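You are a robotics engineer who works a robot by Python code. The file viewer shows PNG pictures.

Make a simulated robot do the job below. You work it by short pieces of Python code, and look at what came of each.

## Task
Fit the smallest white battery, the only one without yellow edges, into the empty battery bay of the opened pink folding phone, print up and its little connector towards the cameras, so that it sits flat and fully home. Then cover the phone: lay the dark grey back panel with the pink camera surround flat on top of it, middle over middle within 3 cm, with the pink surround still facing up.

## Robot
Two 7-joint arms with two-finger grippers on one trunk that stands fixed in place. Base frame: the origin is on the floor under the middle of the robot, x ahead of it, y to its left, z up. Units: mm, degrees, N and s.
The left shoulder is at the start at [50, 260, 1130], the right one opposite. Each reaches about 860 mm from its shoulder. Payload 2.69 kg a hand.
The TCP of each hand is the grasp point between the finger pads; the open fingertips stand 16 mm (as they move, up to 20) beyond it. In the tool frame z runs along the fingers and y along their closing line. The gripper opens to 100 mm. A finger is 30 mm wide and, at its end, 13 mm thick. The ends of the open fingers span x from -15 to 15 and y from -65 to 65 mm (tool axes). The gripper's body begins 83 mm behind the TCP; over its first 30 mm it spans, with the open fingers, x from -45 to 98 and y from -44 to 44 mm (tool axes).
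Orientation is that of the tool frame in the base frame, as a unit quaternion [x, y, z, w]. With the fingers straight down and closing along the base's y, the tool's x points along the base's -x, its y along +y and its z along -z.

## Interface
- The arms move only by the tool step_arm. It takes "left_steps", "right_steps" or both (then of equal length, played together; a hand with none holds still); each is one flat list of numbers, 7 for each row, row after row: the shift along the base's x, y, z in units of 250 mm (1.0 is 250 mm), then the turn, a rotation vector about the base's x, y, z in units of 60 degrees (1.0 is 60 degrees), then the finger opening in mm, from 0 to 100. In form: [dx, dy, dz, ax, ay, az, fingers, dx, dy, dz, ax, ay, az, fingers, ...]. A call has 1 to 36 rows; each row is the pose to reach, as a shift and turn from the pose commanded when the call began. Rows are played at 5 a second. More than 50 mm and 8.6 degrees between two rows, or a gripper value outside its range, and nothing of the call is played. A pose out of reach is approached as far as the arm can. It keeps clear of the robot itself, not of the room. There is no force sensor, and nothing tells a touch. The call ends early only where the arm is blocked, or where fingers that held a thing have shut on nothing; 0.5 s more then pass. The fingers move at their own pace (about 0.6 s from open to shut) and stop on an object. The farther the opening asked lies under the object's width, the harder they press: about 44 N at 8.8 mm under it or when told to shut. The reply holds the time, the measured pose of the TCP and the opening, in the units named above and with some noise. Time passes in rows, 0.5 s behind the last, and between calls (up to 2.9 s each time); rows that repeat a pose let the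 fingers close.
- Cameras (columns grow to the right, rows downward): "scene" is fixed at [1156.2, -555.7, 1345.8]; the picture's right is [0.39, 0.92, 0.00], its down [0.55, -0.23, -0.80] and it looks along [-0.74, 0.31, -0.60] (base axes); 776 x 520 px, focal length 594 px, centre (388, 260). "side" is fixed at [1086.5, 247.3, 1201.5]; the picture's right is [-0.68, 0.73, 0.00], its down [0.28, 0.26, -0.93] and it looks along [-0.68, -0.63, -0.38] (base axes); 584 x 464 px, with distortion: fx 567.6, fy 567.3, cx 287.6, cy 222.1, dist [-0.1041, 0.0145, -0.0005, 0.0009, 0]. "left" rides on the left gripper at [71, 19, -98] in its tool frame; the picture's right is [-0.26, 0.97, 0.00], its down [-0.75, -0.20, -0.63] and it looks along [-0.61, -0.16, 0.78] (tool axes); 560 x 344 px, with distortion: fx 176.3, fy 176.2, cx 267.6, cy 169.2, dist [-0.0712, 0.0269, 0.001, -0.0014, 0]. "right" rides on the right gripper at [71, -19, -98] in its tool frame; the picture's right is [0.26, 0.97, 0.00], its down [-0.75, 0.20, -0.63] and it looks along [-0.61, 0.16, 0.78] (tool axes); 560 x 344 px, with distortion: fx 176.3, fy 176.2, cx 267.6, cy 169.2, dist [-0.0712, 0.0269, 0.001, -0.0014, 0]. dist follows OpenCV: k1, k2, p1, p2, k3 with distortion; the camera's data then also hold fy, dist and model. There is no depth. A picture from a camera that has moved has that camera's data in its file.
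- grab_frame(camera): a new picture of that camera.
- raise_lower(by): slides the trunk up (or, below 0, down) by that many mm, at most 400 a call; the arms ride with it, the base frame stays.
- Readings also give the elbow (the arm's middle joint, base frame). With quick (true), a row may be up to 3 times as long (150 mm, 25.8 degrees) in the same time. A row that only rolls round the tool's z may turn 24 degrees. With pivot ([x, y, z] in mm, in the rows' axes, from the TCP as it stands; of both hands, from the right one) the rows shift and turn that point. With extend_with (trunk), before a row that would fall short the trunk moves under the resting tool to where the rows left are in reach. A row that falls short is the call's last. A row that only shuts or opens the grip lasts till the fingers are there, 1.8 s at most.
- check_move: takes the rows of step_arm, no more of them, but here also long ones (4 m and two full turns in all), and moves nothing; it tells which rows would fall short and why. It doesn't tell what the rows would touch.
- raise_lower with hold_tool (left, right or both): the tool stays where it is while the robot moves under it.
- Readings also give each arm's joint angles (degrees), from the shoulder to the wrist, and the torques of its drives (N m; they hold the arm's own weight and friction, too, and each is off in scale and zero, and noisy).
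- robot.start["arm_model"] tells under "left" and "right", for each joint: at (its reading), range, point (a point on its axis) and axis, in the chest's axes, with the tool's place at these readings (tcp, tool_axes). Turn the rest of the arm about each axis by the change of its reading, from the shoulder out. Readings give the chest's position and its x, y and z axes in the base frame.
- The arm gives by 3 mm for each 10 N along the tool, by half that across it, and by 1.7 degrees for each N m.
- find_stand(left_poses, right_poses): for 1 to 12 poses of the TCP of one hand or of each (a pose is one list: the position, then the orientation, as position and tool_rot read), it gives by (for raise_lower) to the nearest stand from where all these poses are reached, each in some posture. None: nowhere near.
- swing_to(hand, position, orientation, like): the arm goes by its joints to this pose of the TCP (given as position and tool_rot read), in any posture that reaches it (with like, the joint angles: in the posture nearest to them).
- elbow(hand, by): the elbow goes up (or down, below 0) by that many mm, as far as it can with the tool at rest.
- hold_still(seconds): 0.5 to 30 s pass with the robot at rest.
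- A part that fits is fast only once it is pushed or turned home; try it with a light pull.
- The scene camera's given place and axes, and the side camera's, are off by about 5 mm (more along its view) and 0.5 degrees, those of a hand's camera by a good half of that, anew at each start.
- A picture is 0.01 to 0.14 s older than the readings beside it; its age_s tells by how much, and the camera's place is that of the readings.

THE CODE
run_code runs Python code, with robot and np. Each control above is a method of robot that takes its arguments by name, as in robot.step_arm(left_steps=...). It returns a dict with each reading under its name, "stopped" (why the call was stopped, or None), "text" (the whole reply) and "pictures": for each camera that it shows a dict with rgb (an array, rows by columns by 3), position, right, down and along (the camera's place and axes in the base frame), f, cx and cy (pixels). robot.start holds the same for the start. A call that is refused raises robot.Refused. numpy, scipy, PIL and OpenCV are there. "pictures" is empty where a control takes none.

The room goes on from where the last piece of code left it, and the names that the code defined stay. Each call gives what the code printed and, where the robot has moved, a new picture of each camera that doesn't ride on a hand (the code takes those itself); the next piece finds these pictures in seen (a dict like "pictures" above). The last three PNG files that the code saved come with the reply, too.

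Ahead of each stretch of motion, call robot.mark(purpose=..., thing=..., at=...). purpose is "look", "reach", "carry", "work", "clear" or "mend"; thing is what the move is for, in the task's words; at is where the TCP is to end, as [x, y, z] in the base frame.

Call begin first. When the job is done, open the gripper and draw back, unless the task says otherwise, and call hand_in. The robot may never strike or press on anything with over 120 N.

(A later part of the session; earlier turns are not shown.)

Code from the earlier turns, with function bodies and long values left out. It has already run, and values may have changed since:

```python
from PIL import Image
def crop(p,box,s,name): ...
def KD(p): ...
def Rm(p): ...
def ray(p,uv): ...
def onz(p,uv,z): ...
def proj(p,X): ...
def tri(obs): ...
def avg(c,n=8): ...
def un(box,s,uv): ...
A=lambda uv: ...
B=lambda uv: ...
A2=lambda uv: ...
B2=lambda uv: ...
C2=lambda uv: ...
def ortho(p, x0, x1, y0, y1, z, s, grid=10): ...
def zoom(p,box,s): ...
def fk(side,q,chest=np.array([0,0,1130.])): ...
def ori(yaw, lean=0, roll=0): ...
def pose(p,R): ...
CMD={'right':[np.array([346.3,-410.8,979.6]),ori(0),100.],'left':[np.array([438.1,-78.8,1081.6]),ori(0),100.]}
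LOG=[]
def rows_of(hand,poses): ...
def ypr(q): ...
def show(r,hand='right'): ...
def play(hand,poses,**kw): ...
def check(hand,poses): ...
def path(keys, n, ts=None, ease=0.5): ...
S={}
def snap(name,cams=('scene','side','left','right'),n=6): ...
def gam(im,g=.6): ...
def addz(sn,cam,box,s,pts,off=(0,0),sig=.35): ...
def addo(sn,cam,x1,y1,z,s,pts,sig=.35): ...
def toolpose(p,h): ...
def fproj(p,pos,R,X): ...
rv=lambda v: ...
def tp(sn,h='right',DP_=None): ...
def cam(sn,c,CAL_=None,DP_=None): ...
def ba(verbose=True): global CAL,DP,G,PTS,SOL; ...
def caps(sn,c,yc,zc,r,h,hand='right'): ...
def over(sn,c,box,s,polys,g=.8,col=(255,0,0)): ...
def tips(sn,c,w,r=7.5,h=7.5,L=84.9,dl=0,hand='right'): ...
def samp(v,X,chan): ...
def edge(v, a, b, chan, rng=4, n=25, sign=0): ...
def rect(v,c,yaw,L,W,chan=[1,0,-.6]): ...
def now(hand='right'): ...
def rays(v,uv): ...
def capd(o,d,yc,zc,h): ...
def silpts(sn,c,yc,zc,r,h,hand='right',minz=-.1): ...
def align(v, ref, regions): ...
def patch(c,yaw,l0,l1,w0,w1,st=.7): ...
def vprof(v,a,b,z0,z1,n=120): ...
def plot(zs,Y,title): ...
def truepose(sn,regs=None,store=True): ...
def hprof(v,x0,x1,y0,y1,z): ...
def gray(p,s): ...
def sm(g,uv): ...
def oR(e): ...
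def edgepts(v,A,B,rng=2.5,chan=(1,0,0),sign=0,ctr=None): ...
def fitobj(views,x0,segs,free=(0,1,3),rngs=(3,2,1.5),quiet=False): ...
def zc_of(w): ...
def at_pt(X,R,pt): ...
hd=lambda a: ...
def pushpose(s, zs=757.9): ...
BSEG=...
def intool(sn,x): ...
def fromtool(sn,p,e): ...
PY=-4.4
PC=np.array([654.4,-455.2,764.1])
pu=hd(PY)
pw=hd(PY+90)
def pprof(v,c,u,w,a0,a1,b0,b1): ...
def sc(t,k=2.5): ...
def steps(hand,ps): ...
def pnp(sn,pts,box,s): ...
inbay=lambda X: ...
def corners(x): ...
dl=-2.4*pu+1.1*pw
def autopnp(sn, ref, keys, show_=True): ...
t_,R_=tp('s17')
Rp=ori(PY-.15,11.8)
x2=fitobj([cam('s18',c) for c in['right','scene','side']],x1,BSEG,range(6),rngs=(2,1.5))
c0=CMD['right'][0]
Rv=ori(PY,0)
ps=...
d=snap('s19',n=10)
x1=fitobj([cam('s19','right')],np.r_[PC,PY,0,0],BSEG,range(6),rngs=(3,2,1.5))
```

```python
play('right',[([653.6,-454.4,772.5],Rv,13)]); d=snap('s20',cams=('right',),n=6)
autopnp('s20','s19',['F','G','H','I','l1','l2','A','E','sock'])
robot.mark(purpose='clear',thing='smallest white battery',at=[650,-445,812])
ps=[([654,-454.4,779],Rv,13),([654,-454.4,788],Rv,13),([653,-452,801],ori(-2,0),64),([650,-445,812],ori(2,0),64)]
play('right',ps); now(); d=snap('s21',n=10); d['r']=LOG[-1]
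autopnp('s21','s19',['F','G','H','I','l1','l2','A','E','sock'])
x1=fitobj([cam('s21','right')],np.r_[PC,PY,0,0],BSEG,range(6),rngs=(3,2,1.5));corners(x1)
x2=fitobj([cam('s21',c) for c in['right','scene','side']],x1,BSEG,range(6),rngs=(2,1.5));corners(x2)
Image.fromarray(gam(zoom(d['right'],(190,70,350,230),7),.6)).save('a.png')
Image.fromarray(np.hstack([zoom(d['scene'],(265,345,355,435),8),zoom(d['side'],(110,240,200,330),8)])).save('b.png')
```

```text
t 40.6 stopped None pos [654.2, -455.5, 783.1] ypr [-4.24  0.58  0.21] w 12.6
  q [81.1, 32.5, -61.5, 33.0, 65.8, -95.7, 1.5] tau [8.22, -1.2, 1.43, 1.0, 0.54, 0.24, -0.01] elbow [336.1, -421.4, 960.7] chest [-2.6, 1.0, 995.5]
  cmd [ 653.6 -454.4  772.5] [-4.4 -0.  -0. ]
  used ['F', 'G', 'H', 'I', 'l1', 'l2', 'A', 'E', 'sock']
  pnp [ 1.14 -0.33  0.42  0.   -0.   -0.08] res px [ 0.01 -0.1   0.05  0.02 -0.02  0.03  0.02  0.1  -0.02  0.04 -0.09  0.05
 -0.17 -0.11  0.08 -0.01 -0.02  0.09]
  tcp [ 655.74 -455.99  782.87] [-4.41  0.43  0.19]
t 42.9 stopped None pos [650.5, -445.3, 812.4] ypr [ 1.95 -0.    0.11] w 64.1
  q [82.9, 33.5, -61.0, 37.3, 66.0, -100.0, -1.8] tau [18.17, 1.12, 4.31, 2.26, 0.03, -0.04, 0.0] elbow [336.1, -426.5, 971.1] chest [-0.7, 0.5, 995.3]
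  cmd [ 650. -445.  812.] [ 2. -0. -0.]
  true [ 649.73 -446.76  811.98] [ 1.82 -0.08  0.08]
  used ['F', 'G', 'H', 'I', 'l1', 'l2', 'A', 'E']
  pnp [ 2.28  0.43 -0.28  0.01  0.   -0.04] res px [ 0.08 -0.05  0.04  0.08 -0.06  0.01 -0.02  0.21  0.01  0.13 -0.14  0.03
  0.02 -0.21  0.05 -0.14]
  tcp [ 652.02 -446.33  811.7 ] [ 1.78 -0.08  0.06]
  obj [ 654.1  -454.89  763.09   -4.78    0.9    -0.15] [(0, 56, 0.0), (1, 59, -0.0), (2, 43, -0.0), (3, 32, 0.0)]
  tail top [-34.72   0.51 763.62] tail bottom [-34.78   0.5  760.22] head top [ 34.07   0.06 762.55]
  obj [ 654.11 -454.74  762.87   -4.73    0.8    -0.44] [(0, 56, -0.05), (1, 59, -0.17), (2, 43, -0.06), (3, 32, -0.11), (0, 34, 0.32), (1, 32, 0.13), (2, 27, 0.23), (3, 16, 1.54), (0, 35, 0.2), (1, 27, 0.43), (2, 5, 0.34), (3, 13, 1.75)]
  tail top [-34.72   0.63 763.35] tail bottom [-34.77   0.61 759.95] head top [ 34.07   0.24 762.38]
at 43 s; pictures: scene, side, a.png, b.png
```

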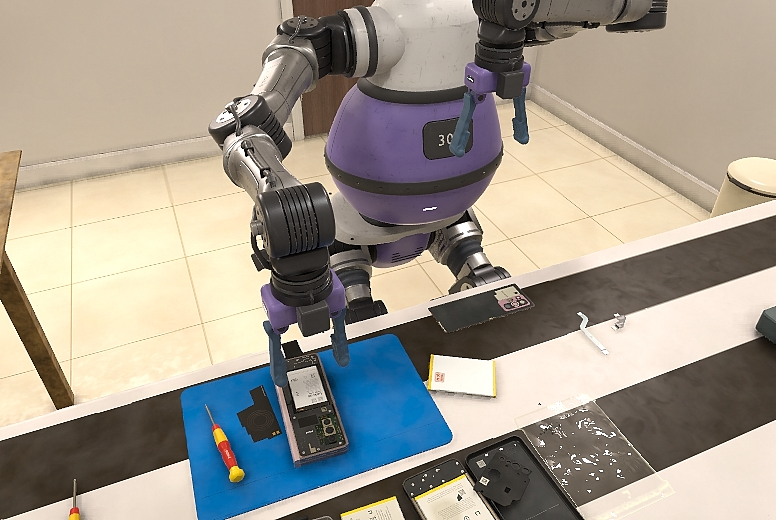

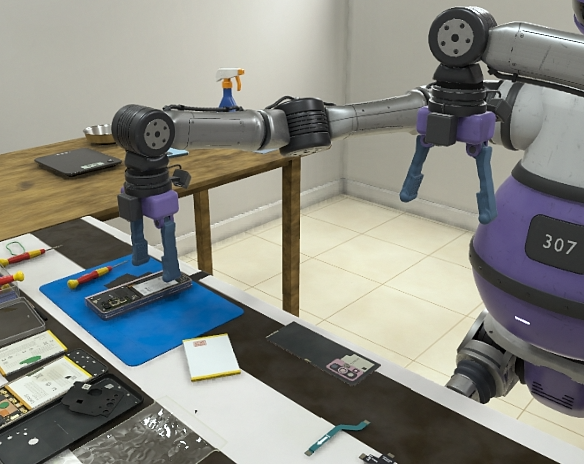

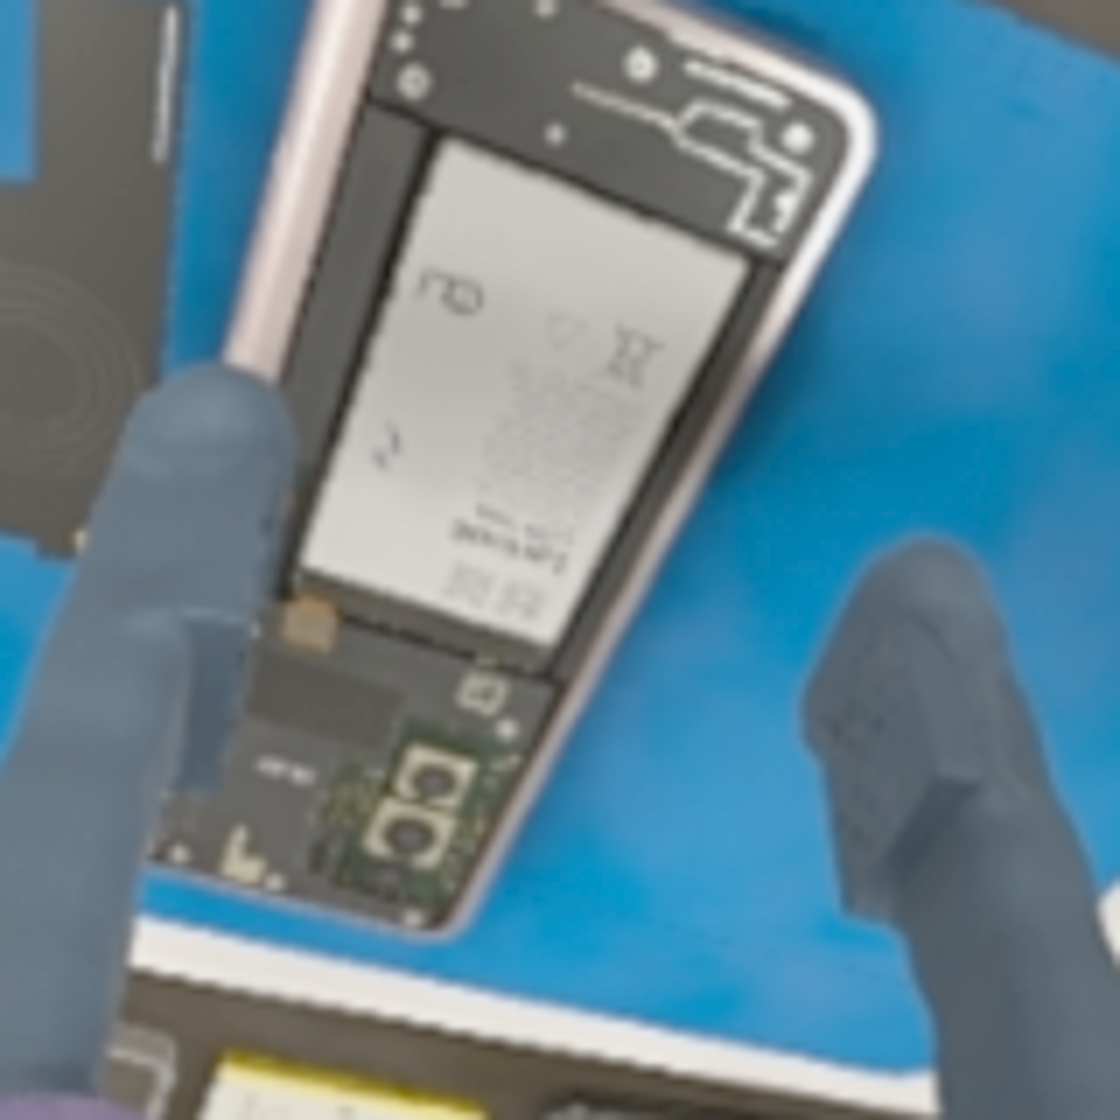

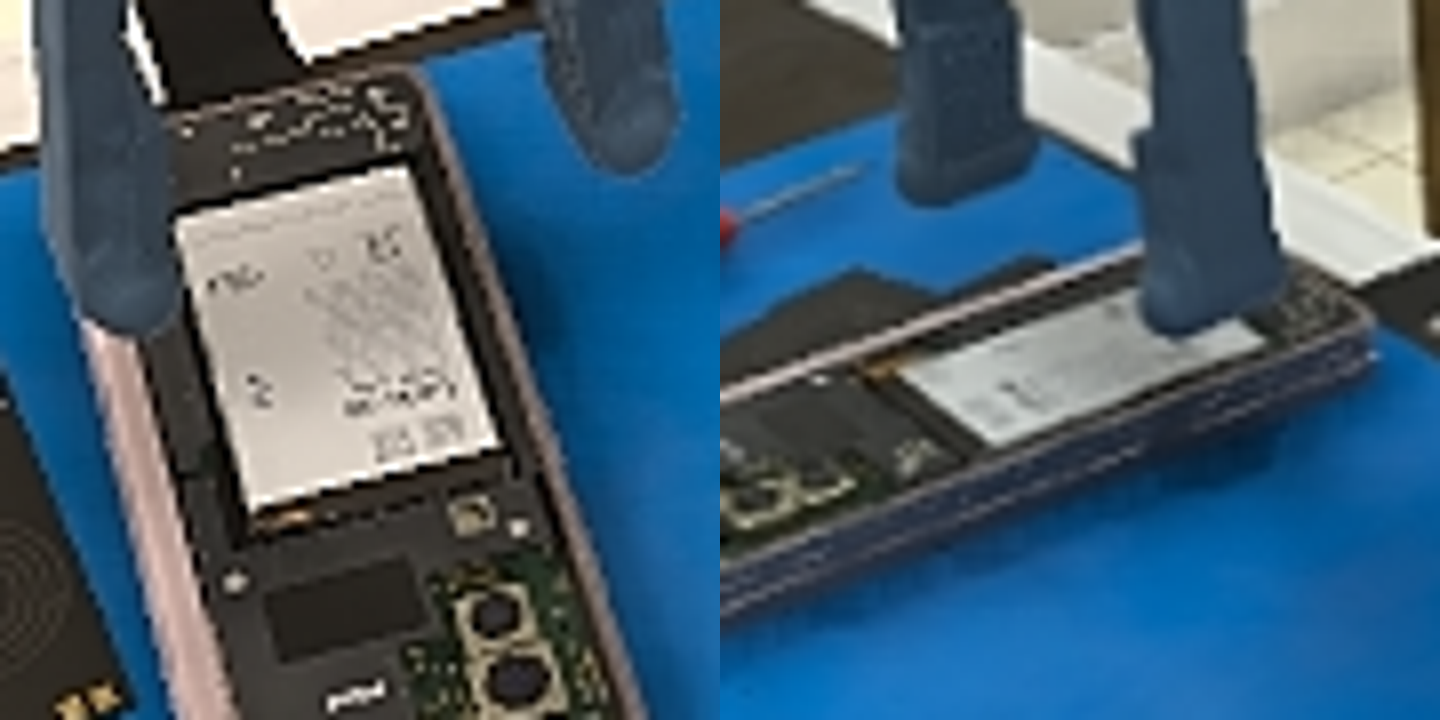

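```python
robot.mark(purpose='reach',thing='dark grey back panel',at=[590,-160,770])
ps=path([[650,-445,812,2,0,0,64],[622,-305,815,46,0,0,64],[593,-172,797,86,0,0,64],[590.2,-160,780,90,0,0,64]],15,ts=[0,.42,.85,1],ease=.1)
t=check('right',ps+[([590,-160,767],ori(90),53),([590,-160,767],ori(0),53),([523,-160,762],ori(0),70)]);print(t,steps('right',ps))
if 'every row' in t:
    play('right',ps); now(); d=snap('s22',n=10); d['r']=LOG[-1]
    Image.fromarray(gam(zoom(d['right'],(0,0,560,344),2.5),.7)).save('a.png')
    Image.fromarray(gam(ortho(cam('s22','right'),530,650,-260,-60,748.4,6.5))).save('b.png')
```

```text
every row is in reach (np.float64(27.76971002299281), np.float64(8.0469762614034))
t 46.2 stopped None pos [590.4, -160.6, 779.2] ypr [90.08 -0.16  0.16] w 64.1
  q [75.9, 22.5, -67.5, 72.1, 71.9, -101.5, -45.0] tau [17.38, 0.28, 7.0, 1.94, -0.03, 0.09, -0.03] elbow [355.8, -371.3, 927.5] chest [-0.5, 0.5, 994.8]
  cmd [ 590.2 -160.   780. ] [90. -0. -0.]
  true [ 590.6  -160.62  779.2 ] [90.02 -0.24  0.32]
at 46 s; pictures: scene, side, a.png, b.png
```

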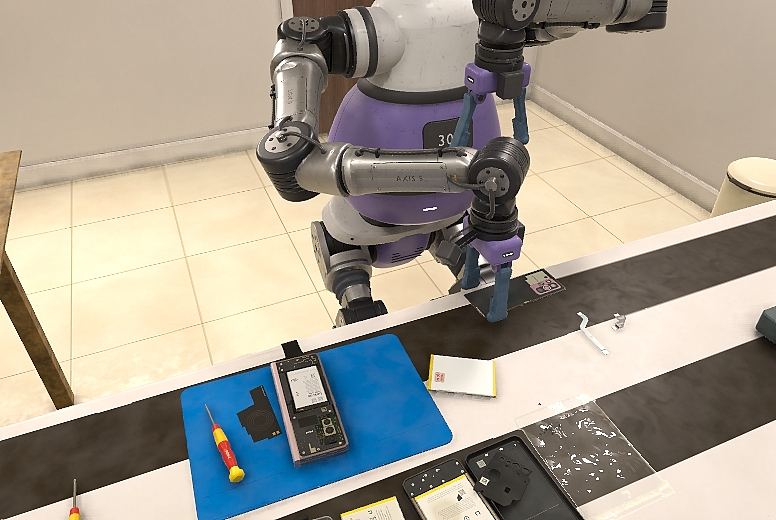

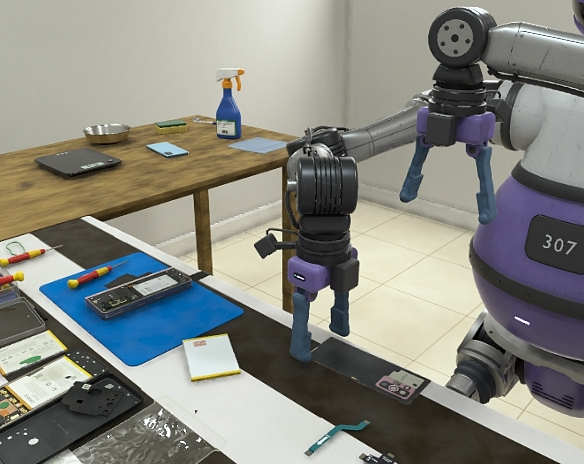

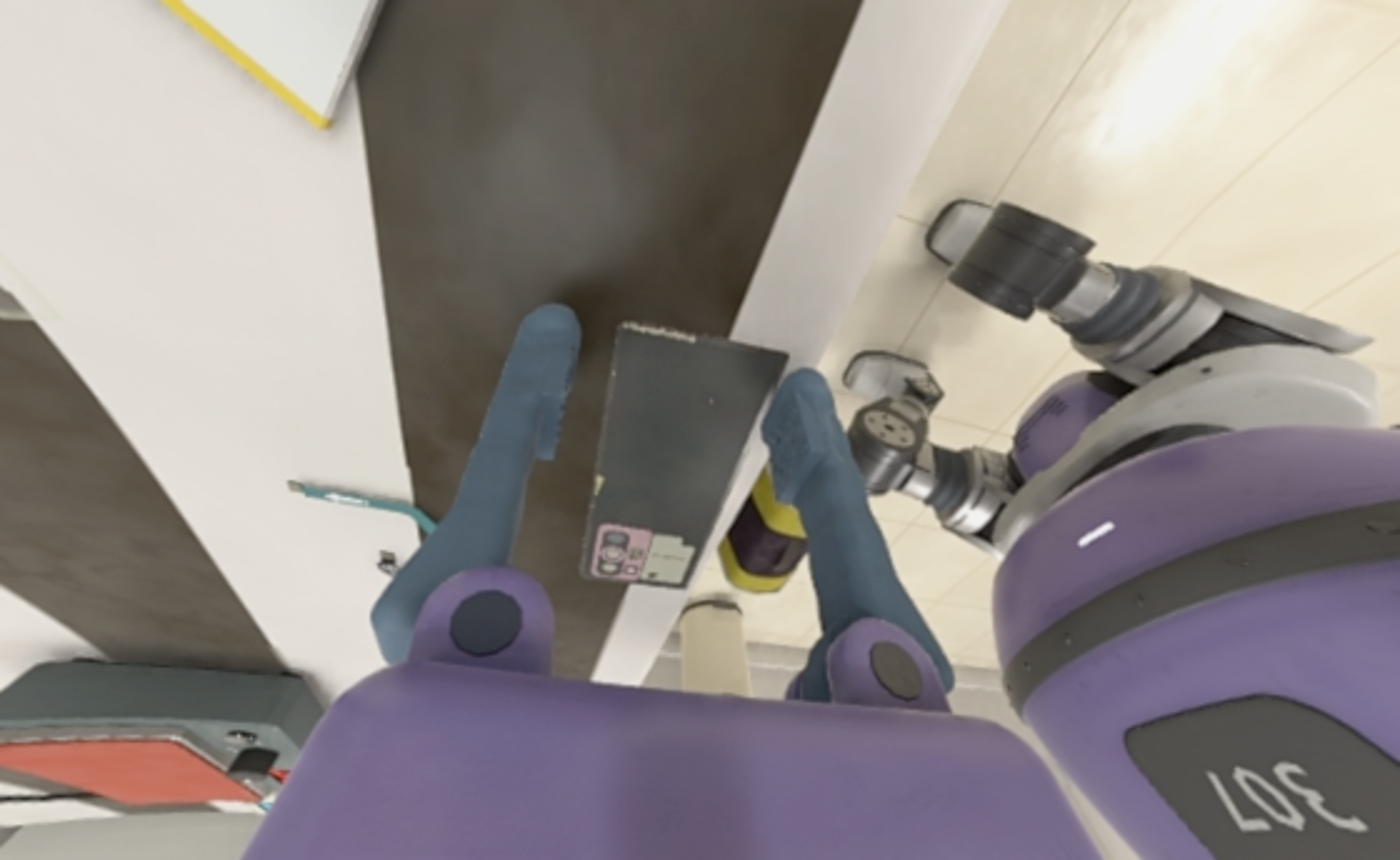

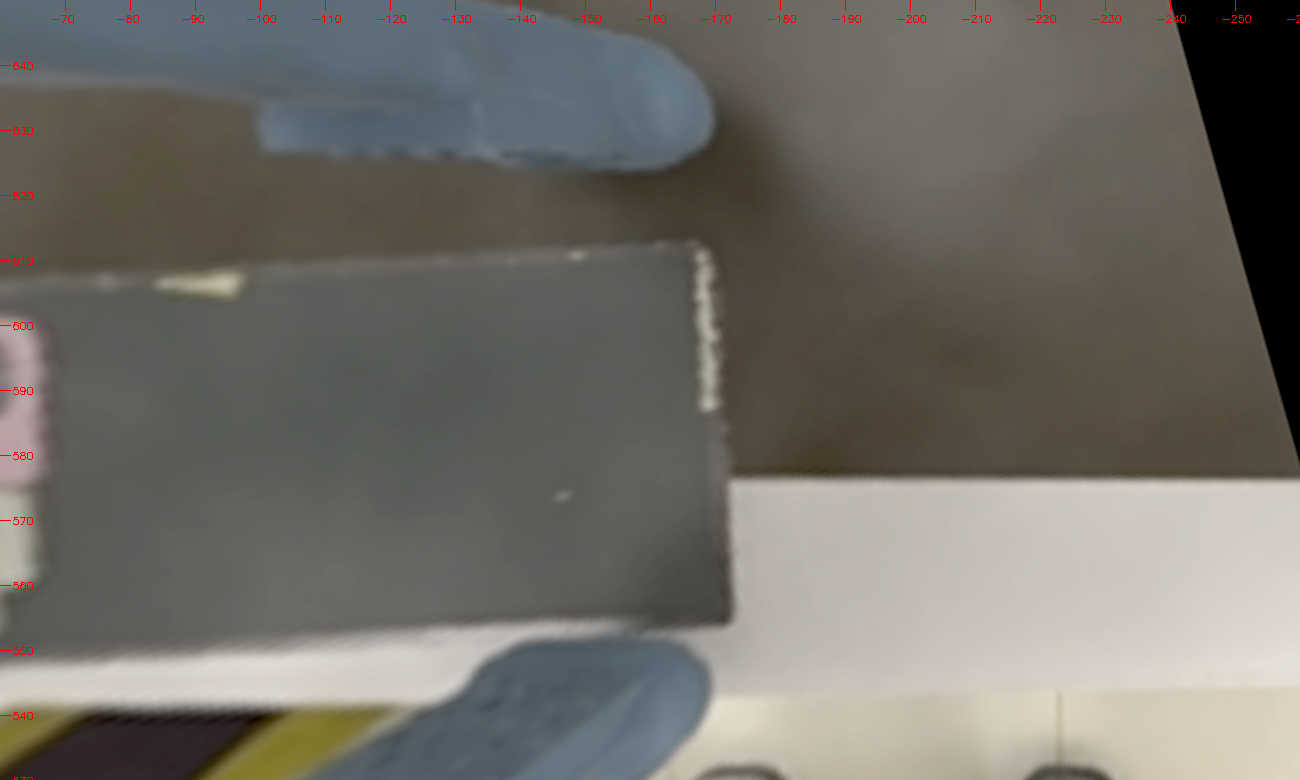

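```python
print(LOG[-1]['text'])
print(tp('s21','left')[0],tp('s22','left')[0])
d=snap('s23',n=10)
df=np.abs(S['s23']['scene']['rgb'].astype(int)-S['s1']['scene']['rgb']).max(2).clip(0,85).astype(np.uint8)*3
df2=np.abs(S['s23']['side']['rgb'].astype(int)-S['s1']['side']['rgb']).max(2).clip(0,85).astype(np.uint8)*3
Image.fromarray(np.hstack([df,np.pad(df2,((0,56),(0,0)))])).save('c.png')
Image.fromarray(np.vstack([gam(ortho(cam('s23',c),530,630,-200,10,748.4,4),.7) for c in['right','scene','side']])).save('a.png')
Image.fromarray(zoom(d['left'],(0,0,560,344),2)).save('b.png')
```

```text
time_s: 46.2
left_position: [437.1, -78.5, 948.4]
left_tool_rot: [0.0, 1.0, 0.0, 0.0]
left_width: 99.9
left_joint angles: [108.7, -2.1, -85.7, 75.4, -72.6, 98.0, -100.6]
left_joint torques: [15.01, 4.21, 7.22, -1.17, -0.37, -0.04, 0.23]
left_elbow: [358.9, 229.6, 1102.6]
right_position: [590.4, -160.6, 779.2]
right_tool_rot: [0.708, -0.707, 0.002, 0.0]
right_width: 64.1
right_joint angles: [75.9, 22.5, -67.5, 72.1, 71.9, -101.5, -45.0]
right_joint torques: [17.38, 0.28, 7.0, 1.94, -0.03, 0.09, -0.03]
right_elbow: [355.8, -371.3, 927.5]
right joints allow a turn about the tool's z of: [220.0, -120.0]
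trunk travel left (down, up): [-53.0, 269.0]
chest position: [-0.5, 0.5, 994.8]
chest axes: [[1.0, 0.0, 0.0], [0.0, 1.0, 0.0], [0.0, 0.0, 1.0]]
[438.21 -79.23 948.27] [438.49 -79.11 947.95]
at 46 s; pictures: c.png, a.png, b.png
```

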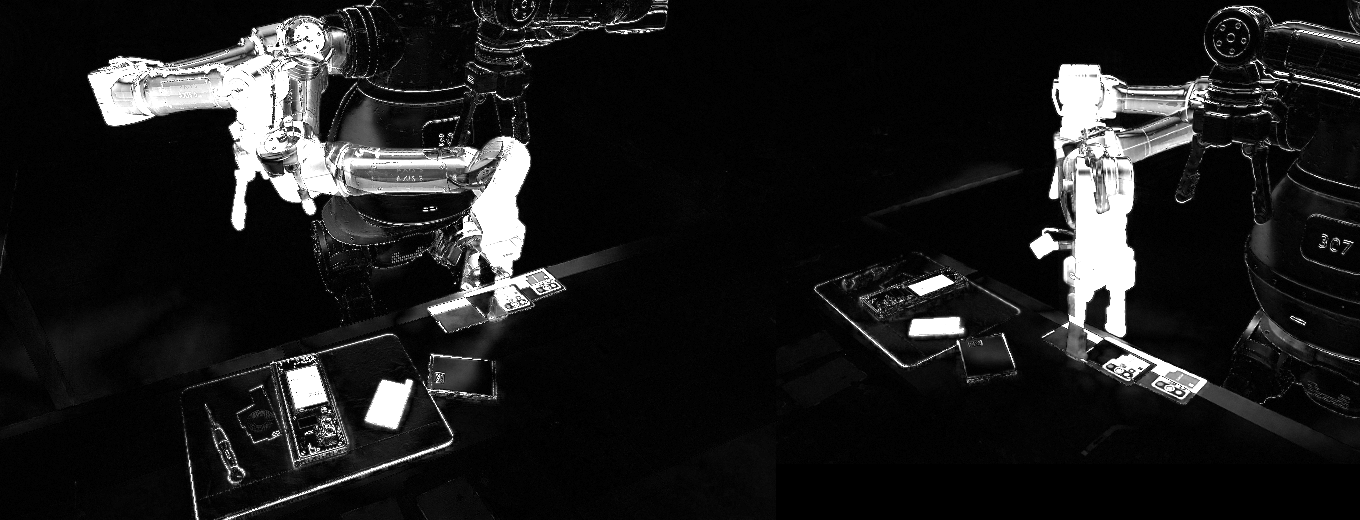

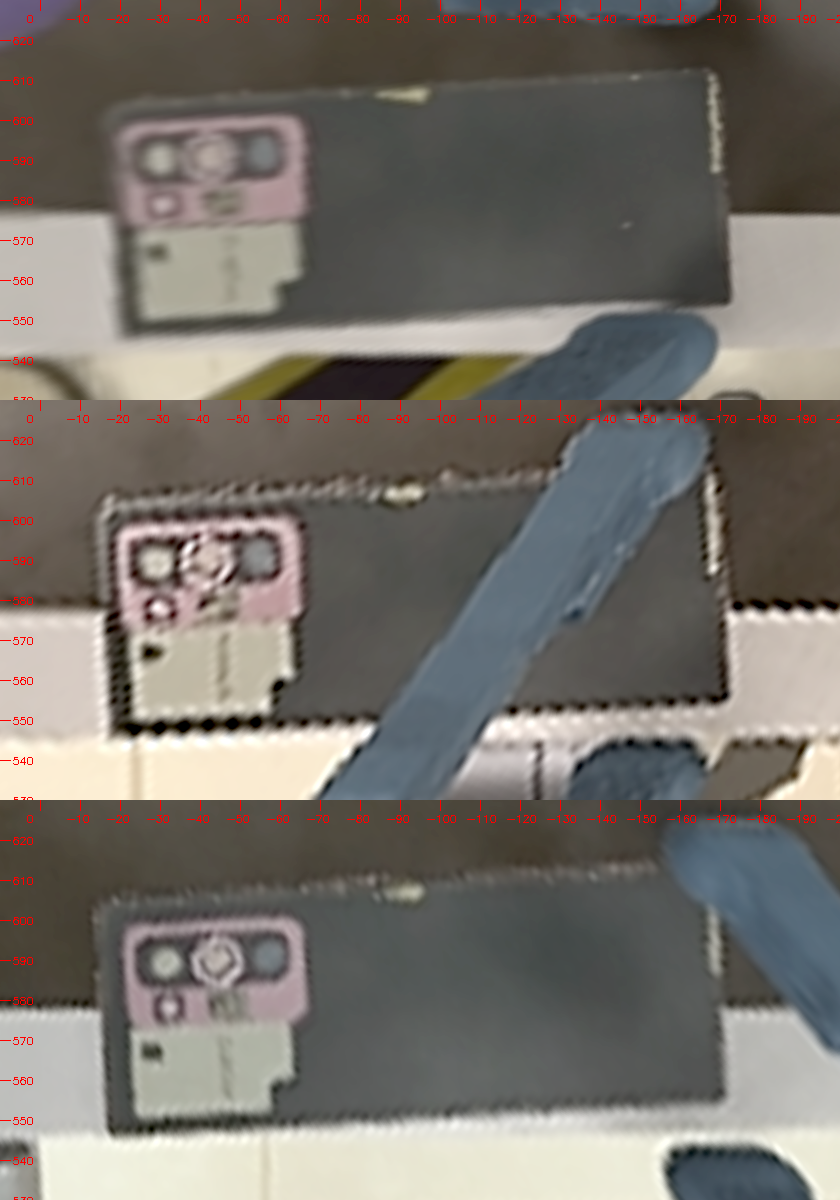

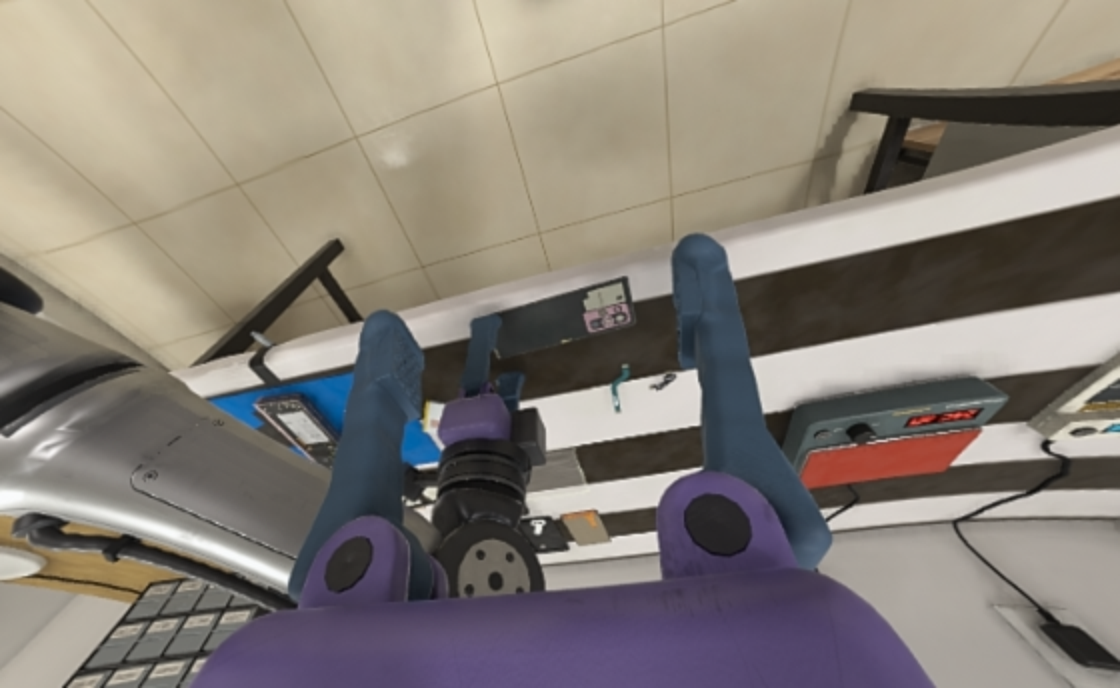

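```python
print('flex end',onz(cam('s0','left'),C2((1033,510)),748))
robot.mark(purpose='reach',thing='dark grey back panel',at=[580,-93,770])
ps=path([[590.2,-160,780,90,0,0,64],[584,-122,783,91.8,0,-.1,64],[580.3,-94,778,93,0,-.2,64],[580,-92.5,768.4,93,0,-.2,64]],10,ts=[0,.4,.78,1],ease=.5)
pl=path([[438.1,-78.8,946.6,0,0,0,100],[415,140,965,0,0,0,100]],8,ease=.5); pl=pl+[pl[-1]]*2
t=robot.check_move(right_steps=rows_of('right',ps+[([580,-92.5,768.4],ori(-8),54),([523,-93,762],ori(0),70)]),left_steps=rows_of('left',pl+[pl[-1]]*2))['text'];print(t,steps('left',pl))
if 'every row' in t:
    r=play('right',ps,left_steps=rows_of('left',pl)); CMD['left']=[np.array(pl[-1][0]),pl[-1][1],100]; show(r,'left')
    now(); d=snap('s24',n=8); d['r']=LOG[-1]
    Image.fromarray(gam(zoom(d['right'],(0,0,560,344),2.5),.7)).save('a.png')
    Image.fromarray(np.vstack([gam(ortho(cam('s24',c),530,630,-200,10,748.4,4),.7) for c in['right','scene','side']])).save('b.png')
```

```text
flex end [661.53 -32.46 748.  ]
every row is in reach (np.float64(40.02147935585001), np.float64(0.0))
t 48.5 stopped None pos [581.5, -93.1, 769.9] ypr [93.    0.16  0.  ] w 64.1
  q [76.0, 14.7, -70.0, 69.3, 71.4, -100.1, -42.4] tau [15.94, -0.02, 5.72, 2.35, -0.06, 0.3, 0.0] elbow [365.0, -324.0, 924.6] chest [-0.5, 1.1, 997.3]
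  cmd [580.  -92.5 768.4] [93.  -0.  -0.2]
t 48.5 stopped None pos [414.3, 139.8, 966.5] ypr [ 0. -0. -0.] w 99.9
  q [108.8, 35.1, -81.7, 106.3, -69.3, 103.5, -105.2] tau [14.22, 0.14, 6.9, -1.59, -0.39, -0.07, 0.3] elbow [314.1, 429.3, 1087.1] chest [-0.5, 1.1, 997.3]
  true [581.51 -94.05 769.95] [92.94  0.02 -0.09]
at 48 s; pictures: scene, side, a.png, b.png
```

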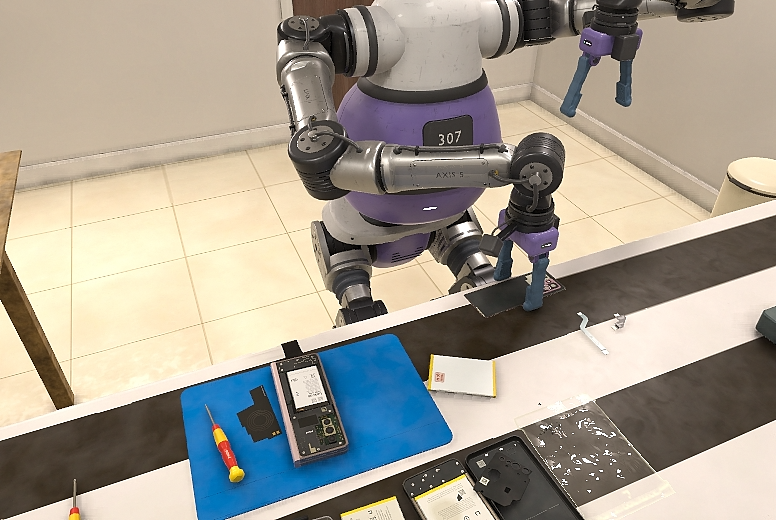

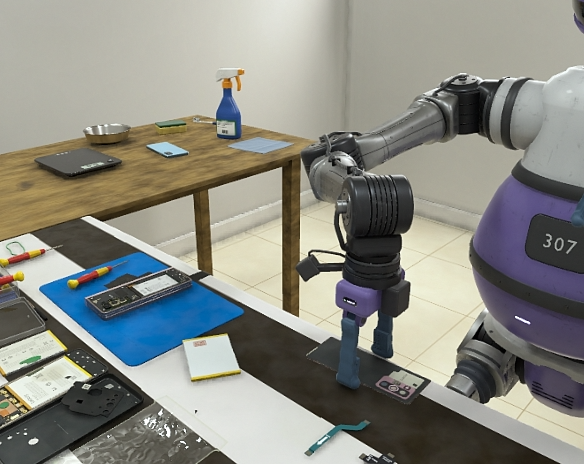

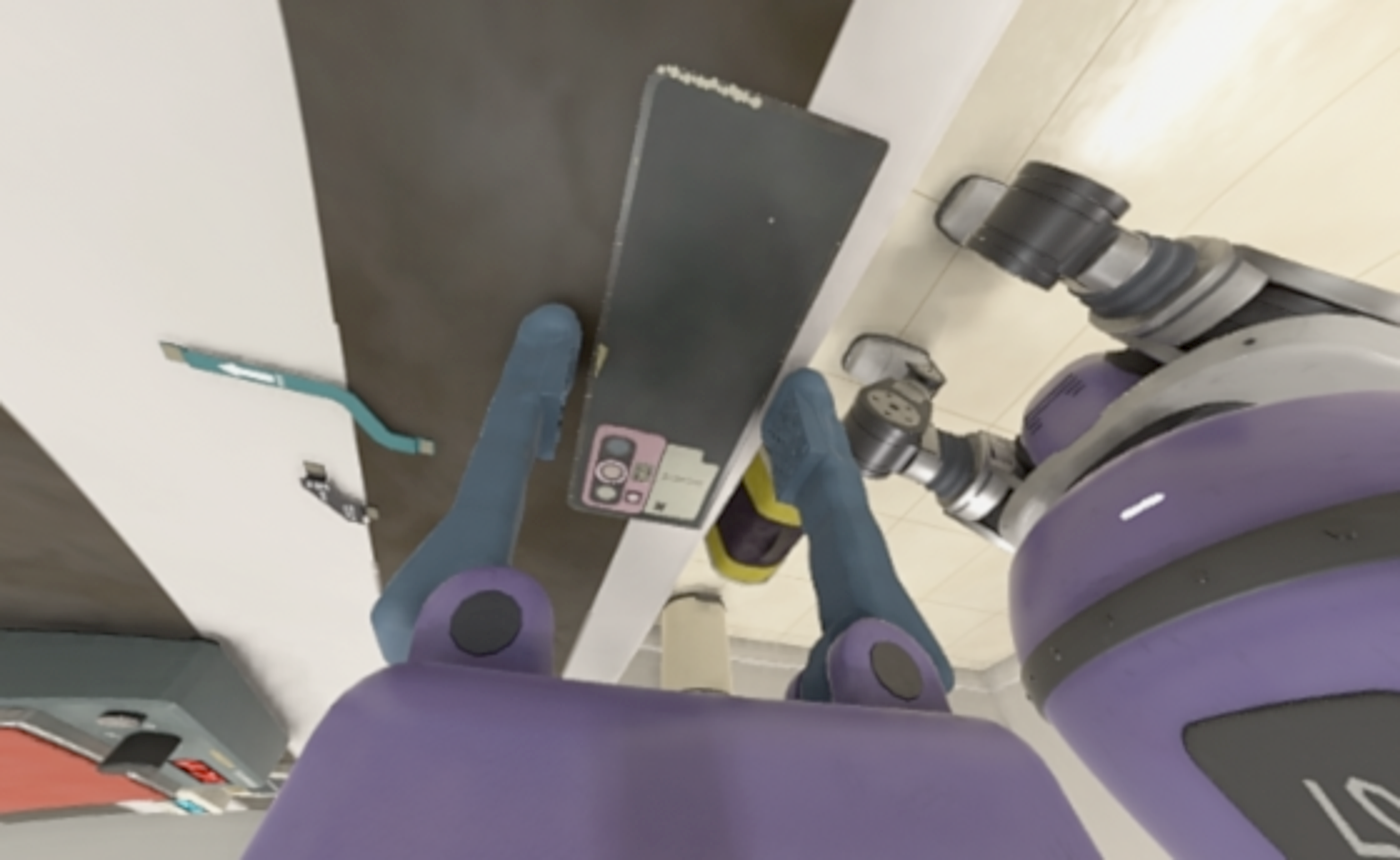

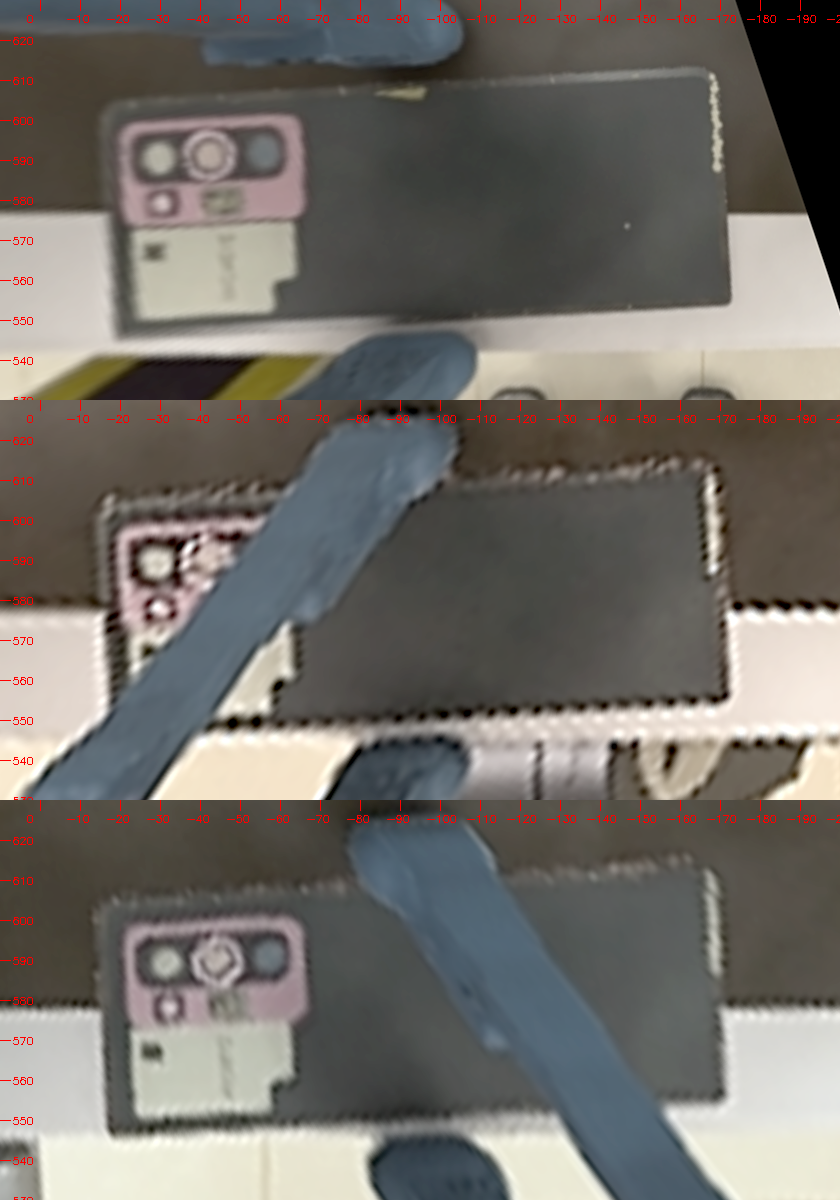

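```python
robot.mark(purpose='work',thing='dark grey back panel',at=[582,-94,770])
p=[580,-92.5,768.2]
ps=[(p,ori(93,0,-.2),53.5)]+path([[*p,93,0,-.2,53.5],[581.5,-93,768.2,55,0,-.2,53.5]],7,ease=.4)
play('right',ps); now(); d=snap('s25',n=6); d['r']=LOG[-1]
Image.fromarray(gam(zoom(d['right'],(0,0,560,344),2.5),.7)).save('a.png')
```

```text
t 50.6 stopped None pos [582.9, -93.4, 769.1] ypr [55.54  0.36 -0.2 ] w 53.4
  q [73.9, 14.0, -65.9, 69.3, 67.9, -102.1, -5.9] tau [14.29, -0.51, 5.11, 1.43, -0.14, -0.06, 0.1] elbow [364.8, -324.7, 913.1] chest [-0.6, 1.2, 997.2]
  cmd [581.5 -93.  768.2] [55.  -0.  -0.2]
  true [581.24 -93.07 769.31] [55.54  0.3  -0.1 ]
at 51 s; pictures: scene, side, a.png
```

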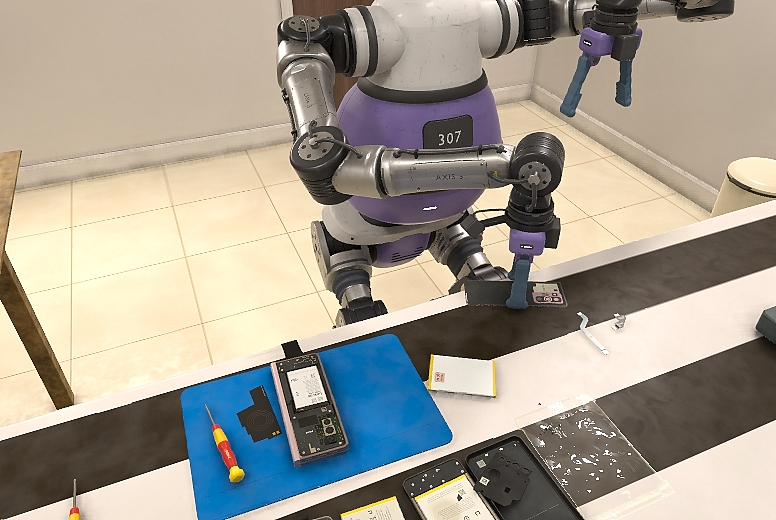

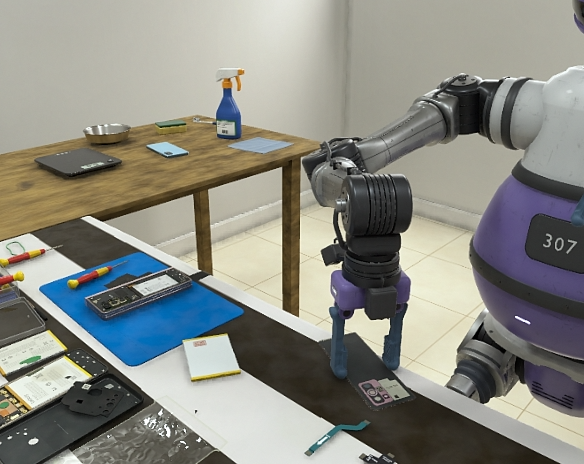

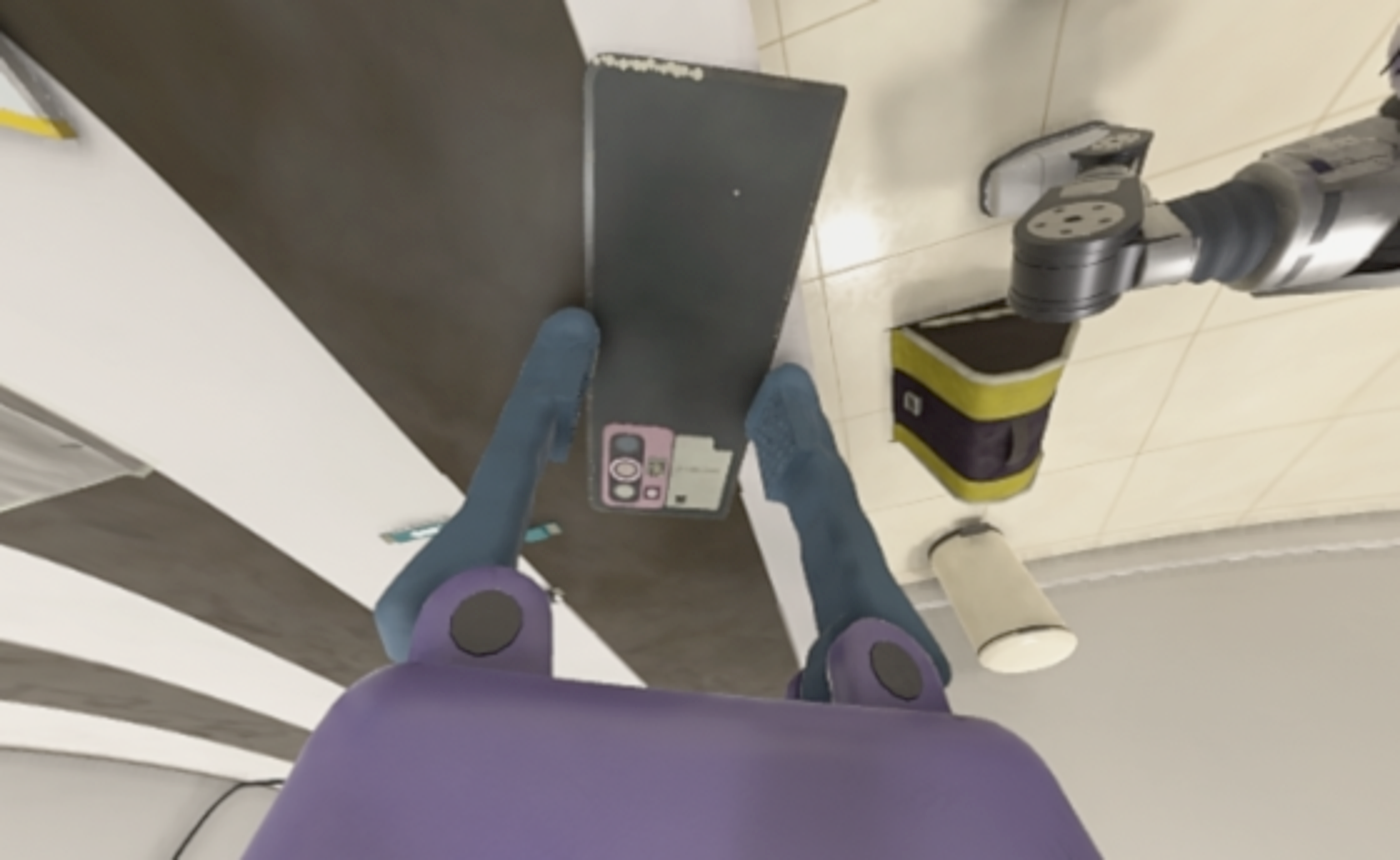

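```python
v=cam('s25','right');a=onz(v,un((0,0),2.5,(848,87)),748.4);b=onz(v,un((0,0),2.5,(727,519)),748.4)
yw=np.degrees(np.arctan2(*(b-a)[1::-1]));print(a,b,yw,(a+b)/2+29.5*hd(yw-90));lag=yw-55
ps=path([[581.5,-93,768.2,55,0,-.2,53.5],[582.5,-97,768.2,-lag,0,-.1,53.5]],12,ease=.35)
t=check('right',ps);print(t,steps('right',ps))
if 'every row' in t and 5<lag<18:
    play('right',ps); now(); d=snap('s26',n=8); d['r']=LOG[-1]
    Image.fromarray(gam(zoom(d['right'],(0,0,560,344),2.5),.7)).save('a.png')
    Image.fromarray(np.hstack([gam(ortho(cam('s26',c),490,680,-140,-50,748.4,5),.7) for c in['right','scene','side']])).save('b.png')
```

```text
[ 520.64 -153.25  748.4 ] [584.45 -14.56 748.4 ] 65.29456130543626 [579.35 -96.23 748.4 ]
every row is in reach (np.float64(0.45842934767936105), np.float64(7.259813577899727))
t 53.2 stopped None pos [582.9, -97.8, 772.0] ypr [-9.87  0.21 -0.25] w 53.4
  q [70.8, 12.9, -60.0, 69.7, 62.5, -105.4, 57.8] tau [14.08, -0.99, 4.81, 2.54, -0.05, 0.17, 0.08] elbow [361.4, -318.2, 900.3] chest [-0.5, -0.2, 996.2]
  cmd [582.5 -97.  768.2] [-10.29  -0.    -0.1 ]
  true [582.94 -98.44 769.91] [-9.96  0.28 -0.17]
at 53 s; pictures: scene, side, a.png, b.png
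```

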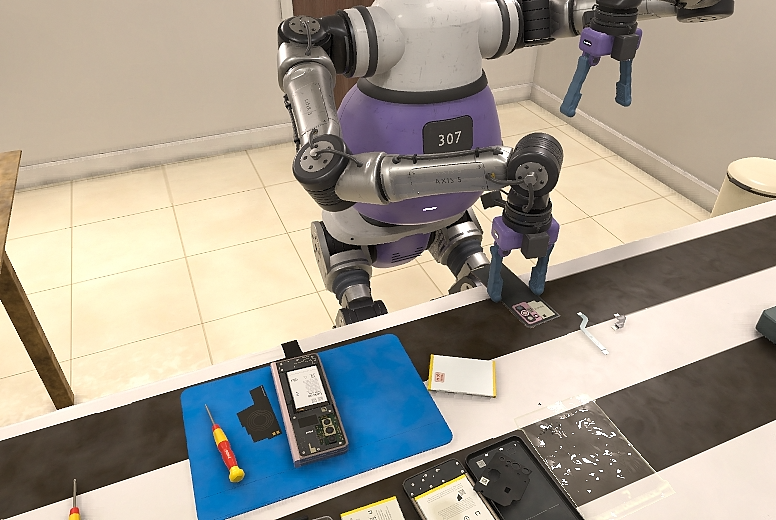

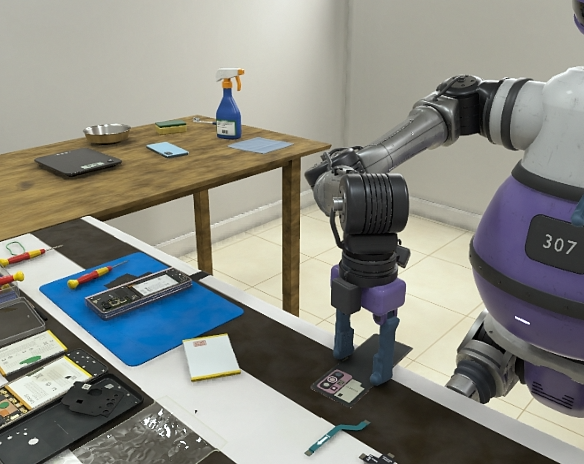

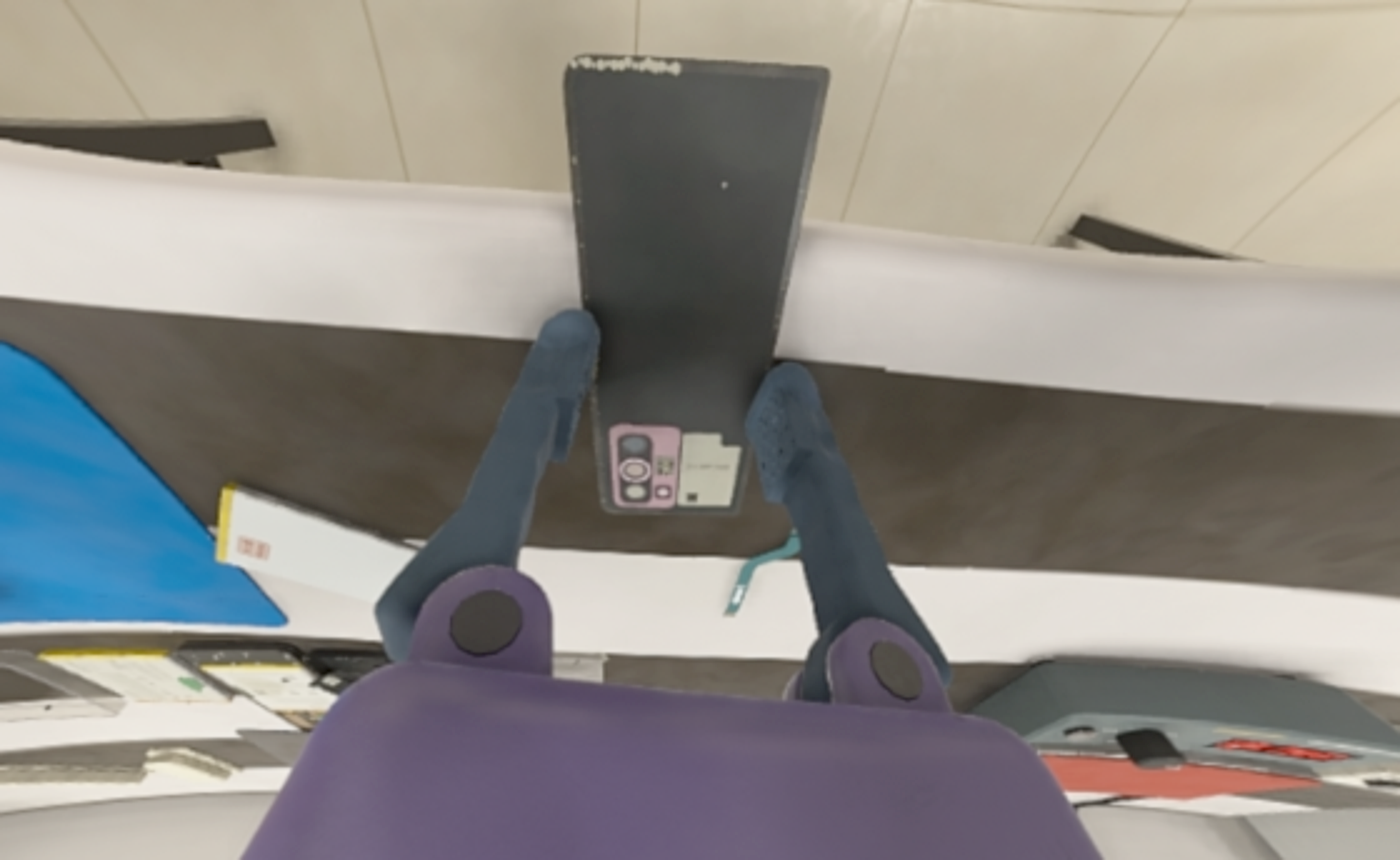

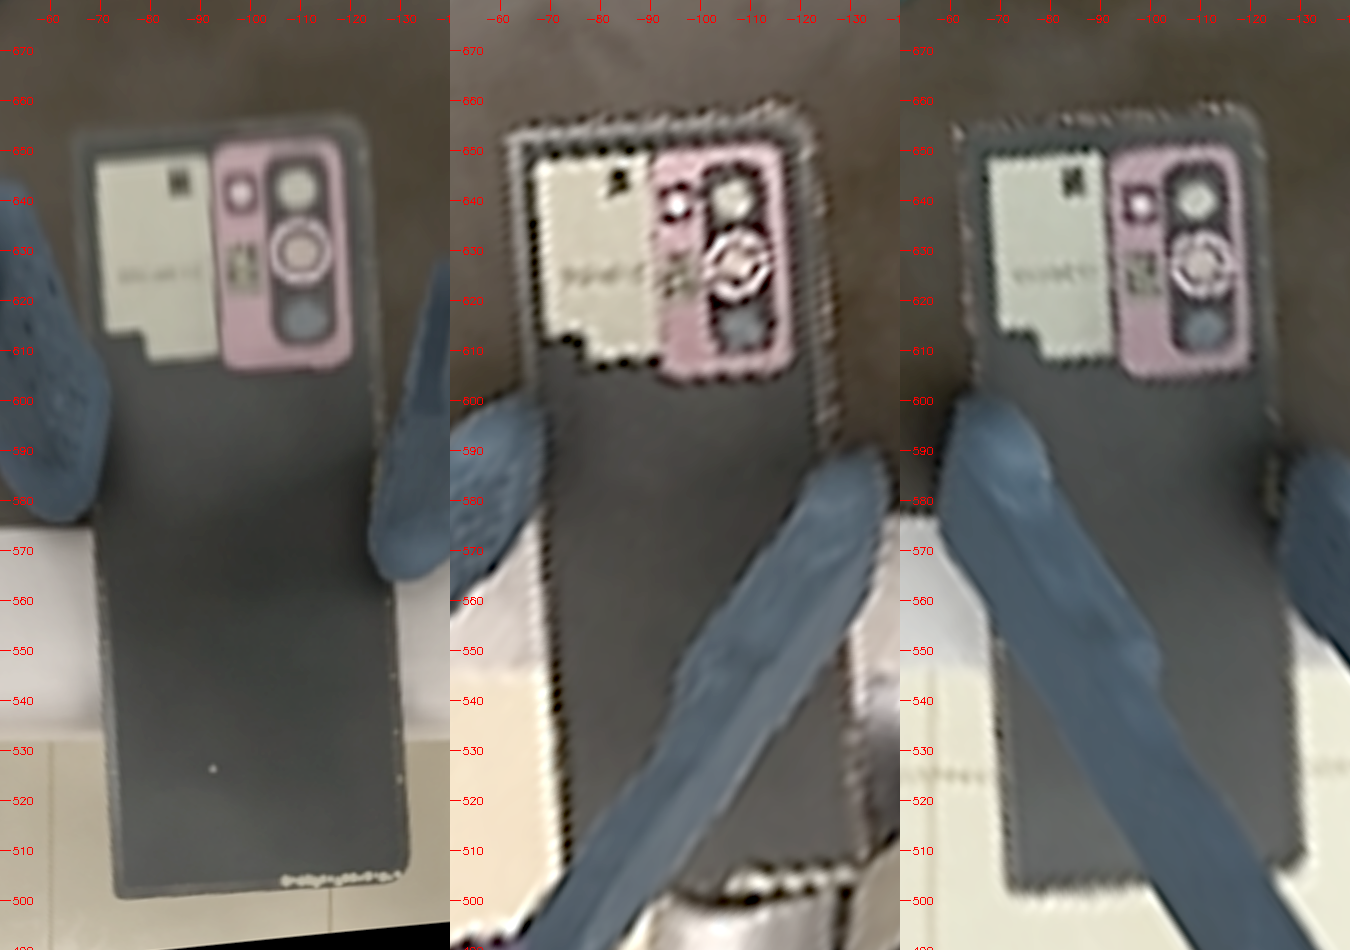

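```python
robot.mark(purpose='reach',thing='dark grey back panel',at=[518,-101,762])
ps=path([[582.5,-97,768.2,-lag,0,-.1,72],[579,-97,777,-8,0,-.1,72],[548,-98.7,781,-1,0,-.1,72],[520,-100.4,774,3.4,0,-.1,72],[518,-100.6,762.2,3.6,0,-.1,72]],10,ts=[0,.18,.48,.78,1],ease=.3)
t=check('right',ps);print(t,steps('right',ps))
if 'every row' in t:
    play('right',ps); now(); d=snap('s27',n=8); d['r']=LOG[-1]
    Image.fromarray(gam(zoom(d['right'],(170,100,370,260),6),.7)).save('a.png')
    Image.fromarray(np.hstack([gam(ortho(cam('s27',c),490,680,-150,-50,748.4,4.5),.7) for c in['right','scene','side']])).save('b.png')
    Image.fromarray(np.hstack([zoom(d['scene'],(450,230,540,305),8),zoom(d['side'],(345,295,435,370),8)])).save('c.png')
```

```text
every row is in reach (np.float64(15.001303362690171), np.float64(3.0238417350967457))
t 55.5 stopped None pos [518.1, -102.4, 762.6] ypr [ 3.32  0.12 -0.23] w 72.0
  q [73.7, 22.9, -72.2, 88.2, 74.3, -100.2, 58.3] tau [15.67, 0.59, 7.55, 1.69, -0.03, 0.08, -0.03] elbow [350.2, -370.6, 913.6] chest [0.0, -0.2, 996.5]
  cmd [ 518.  -100.6  762.2] [ 3.6  0.  -0.1]
  true [ 519.24 -102.26  761.16] [ 3.23  0.26 -0.13]
at 56 s; pictures: scene, side, a.png, b.png, c.png
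```

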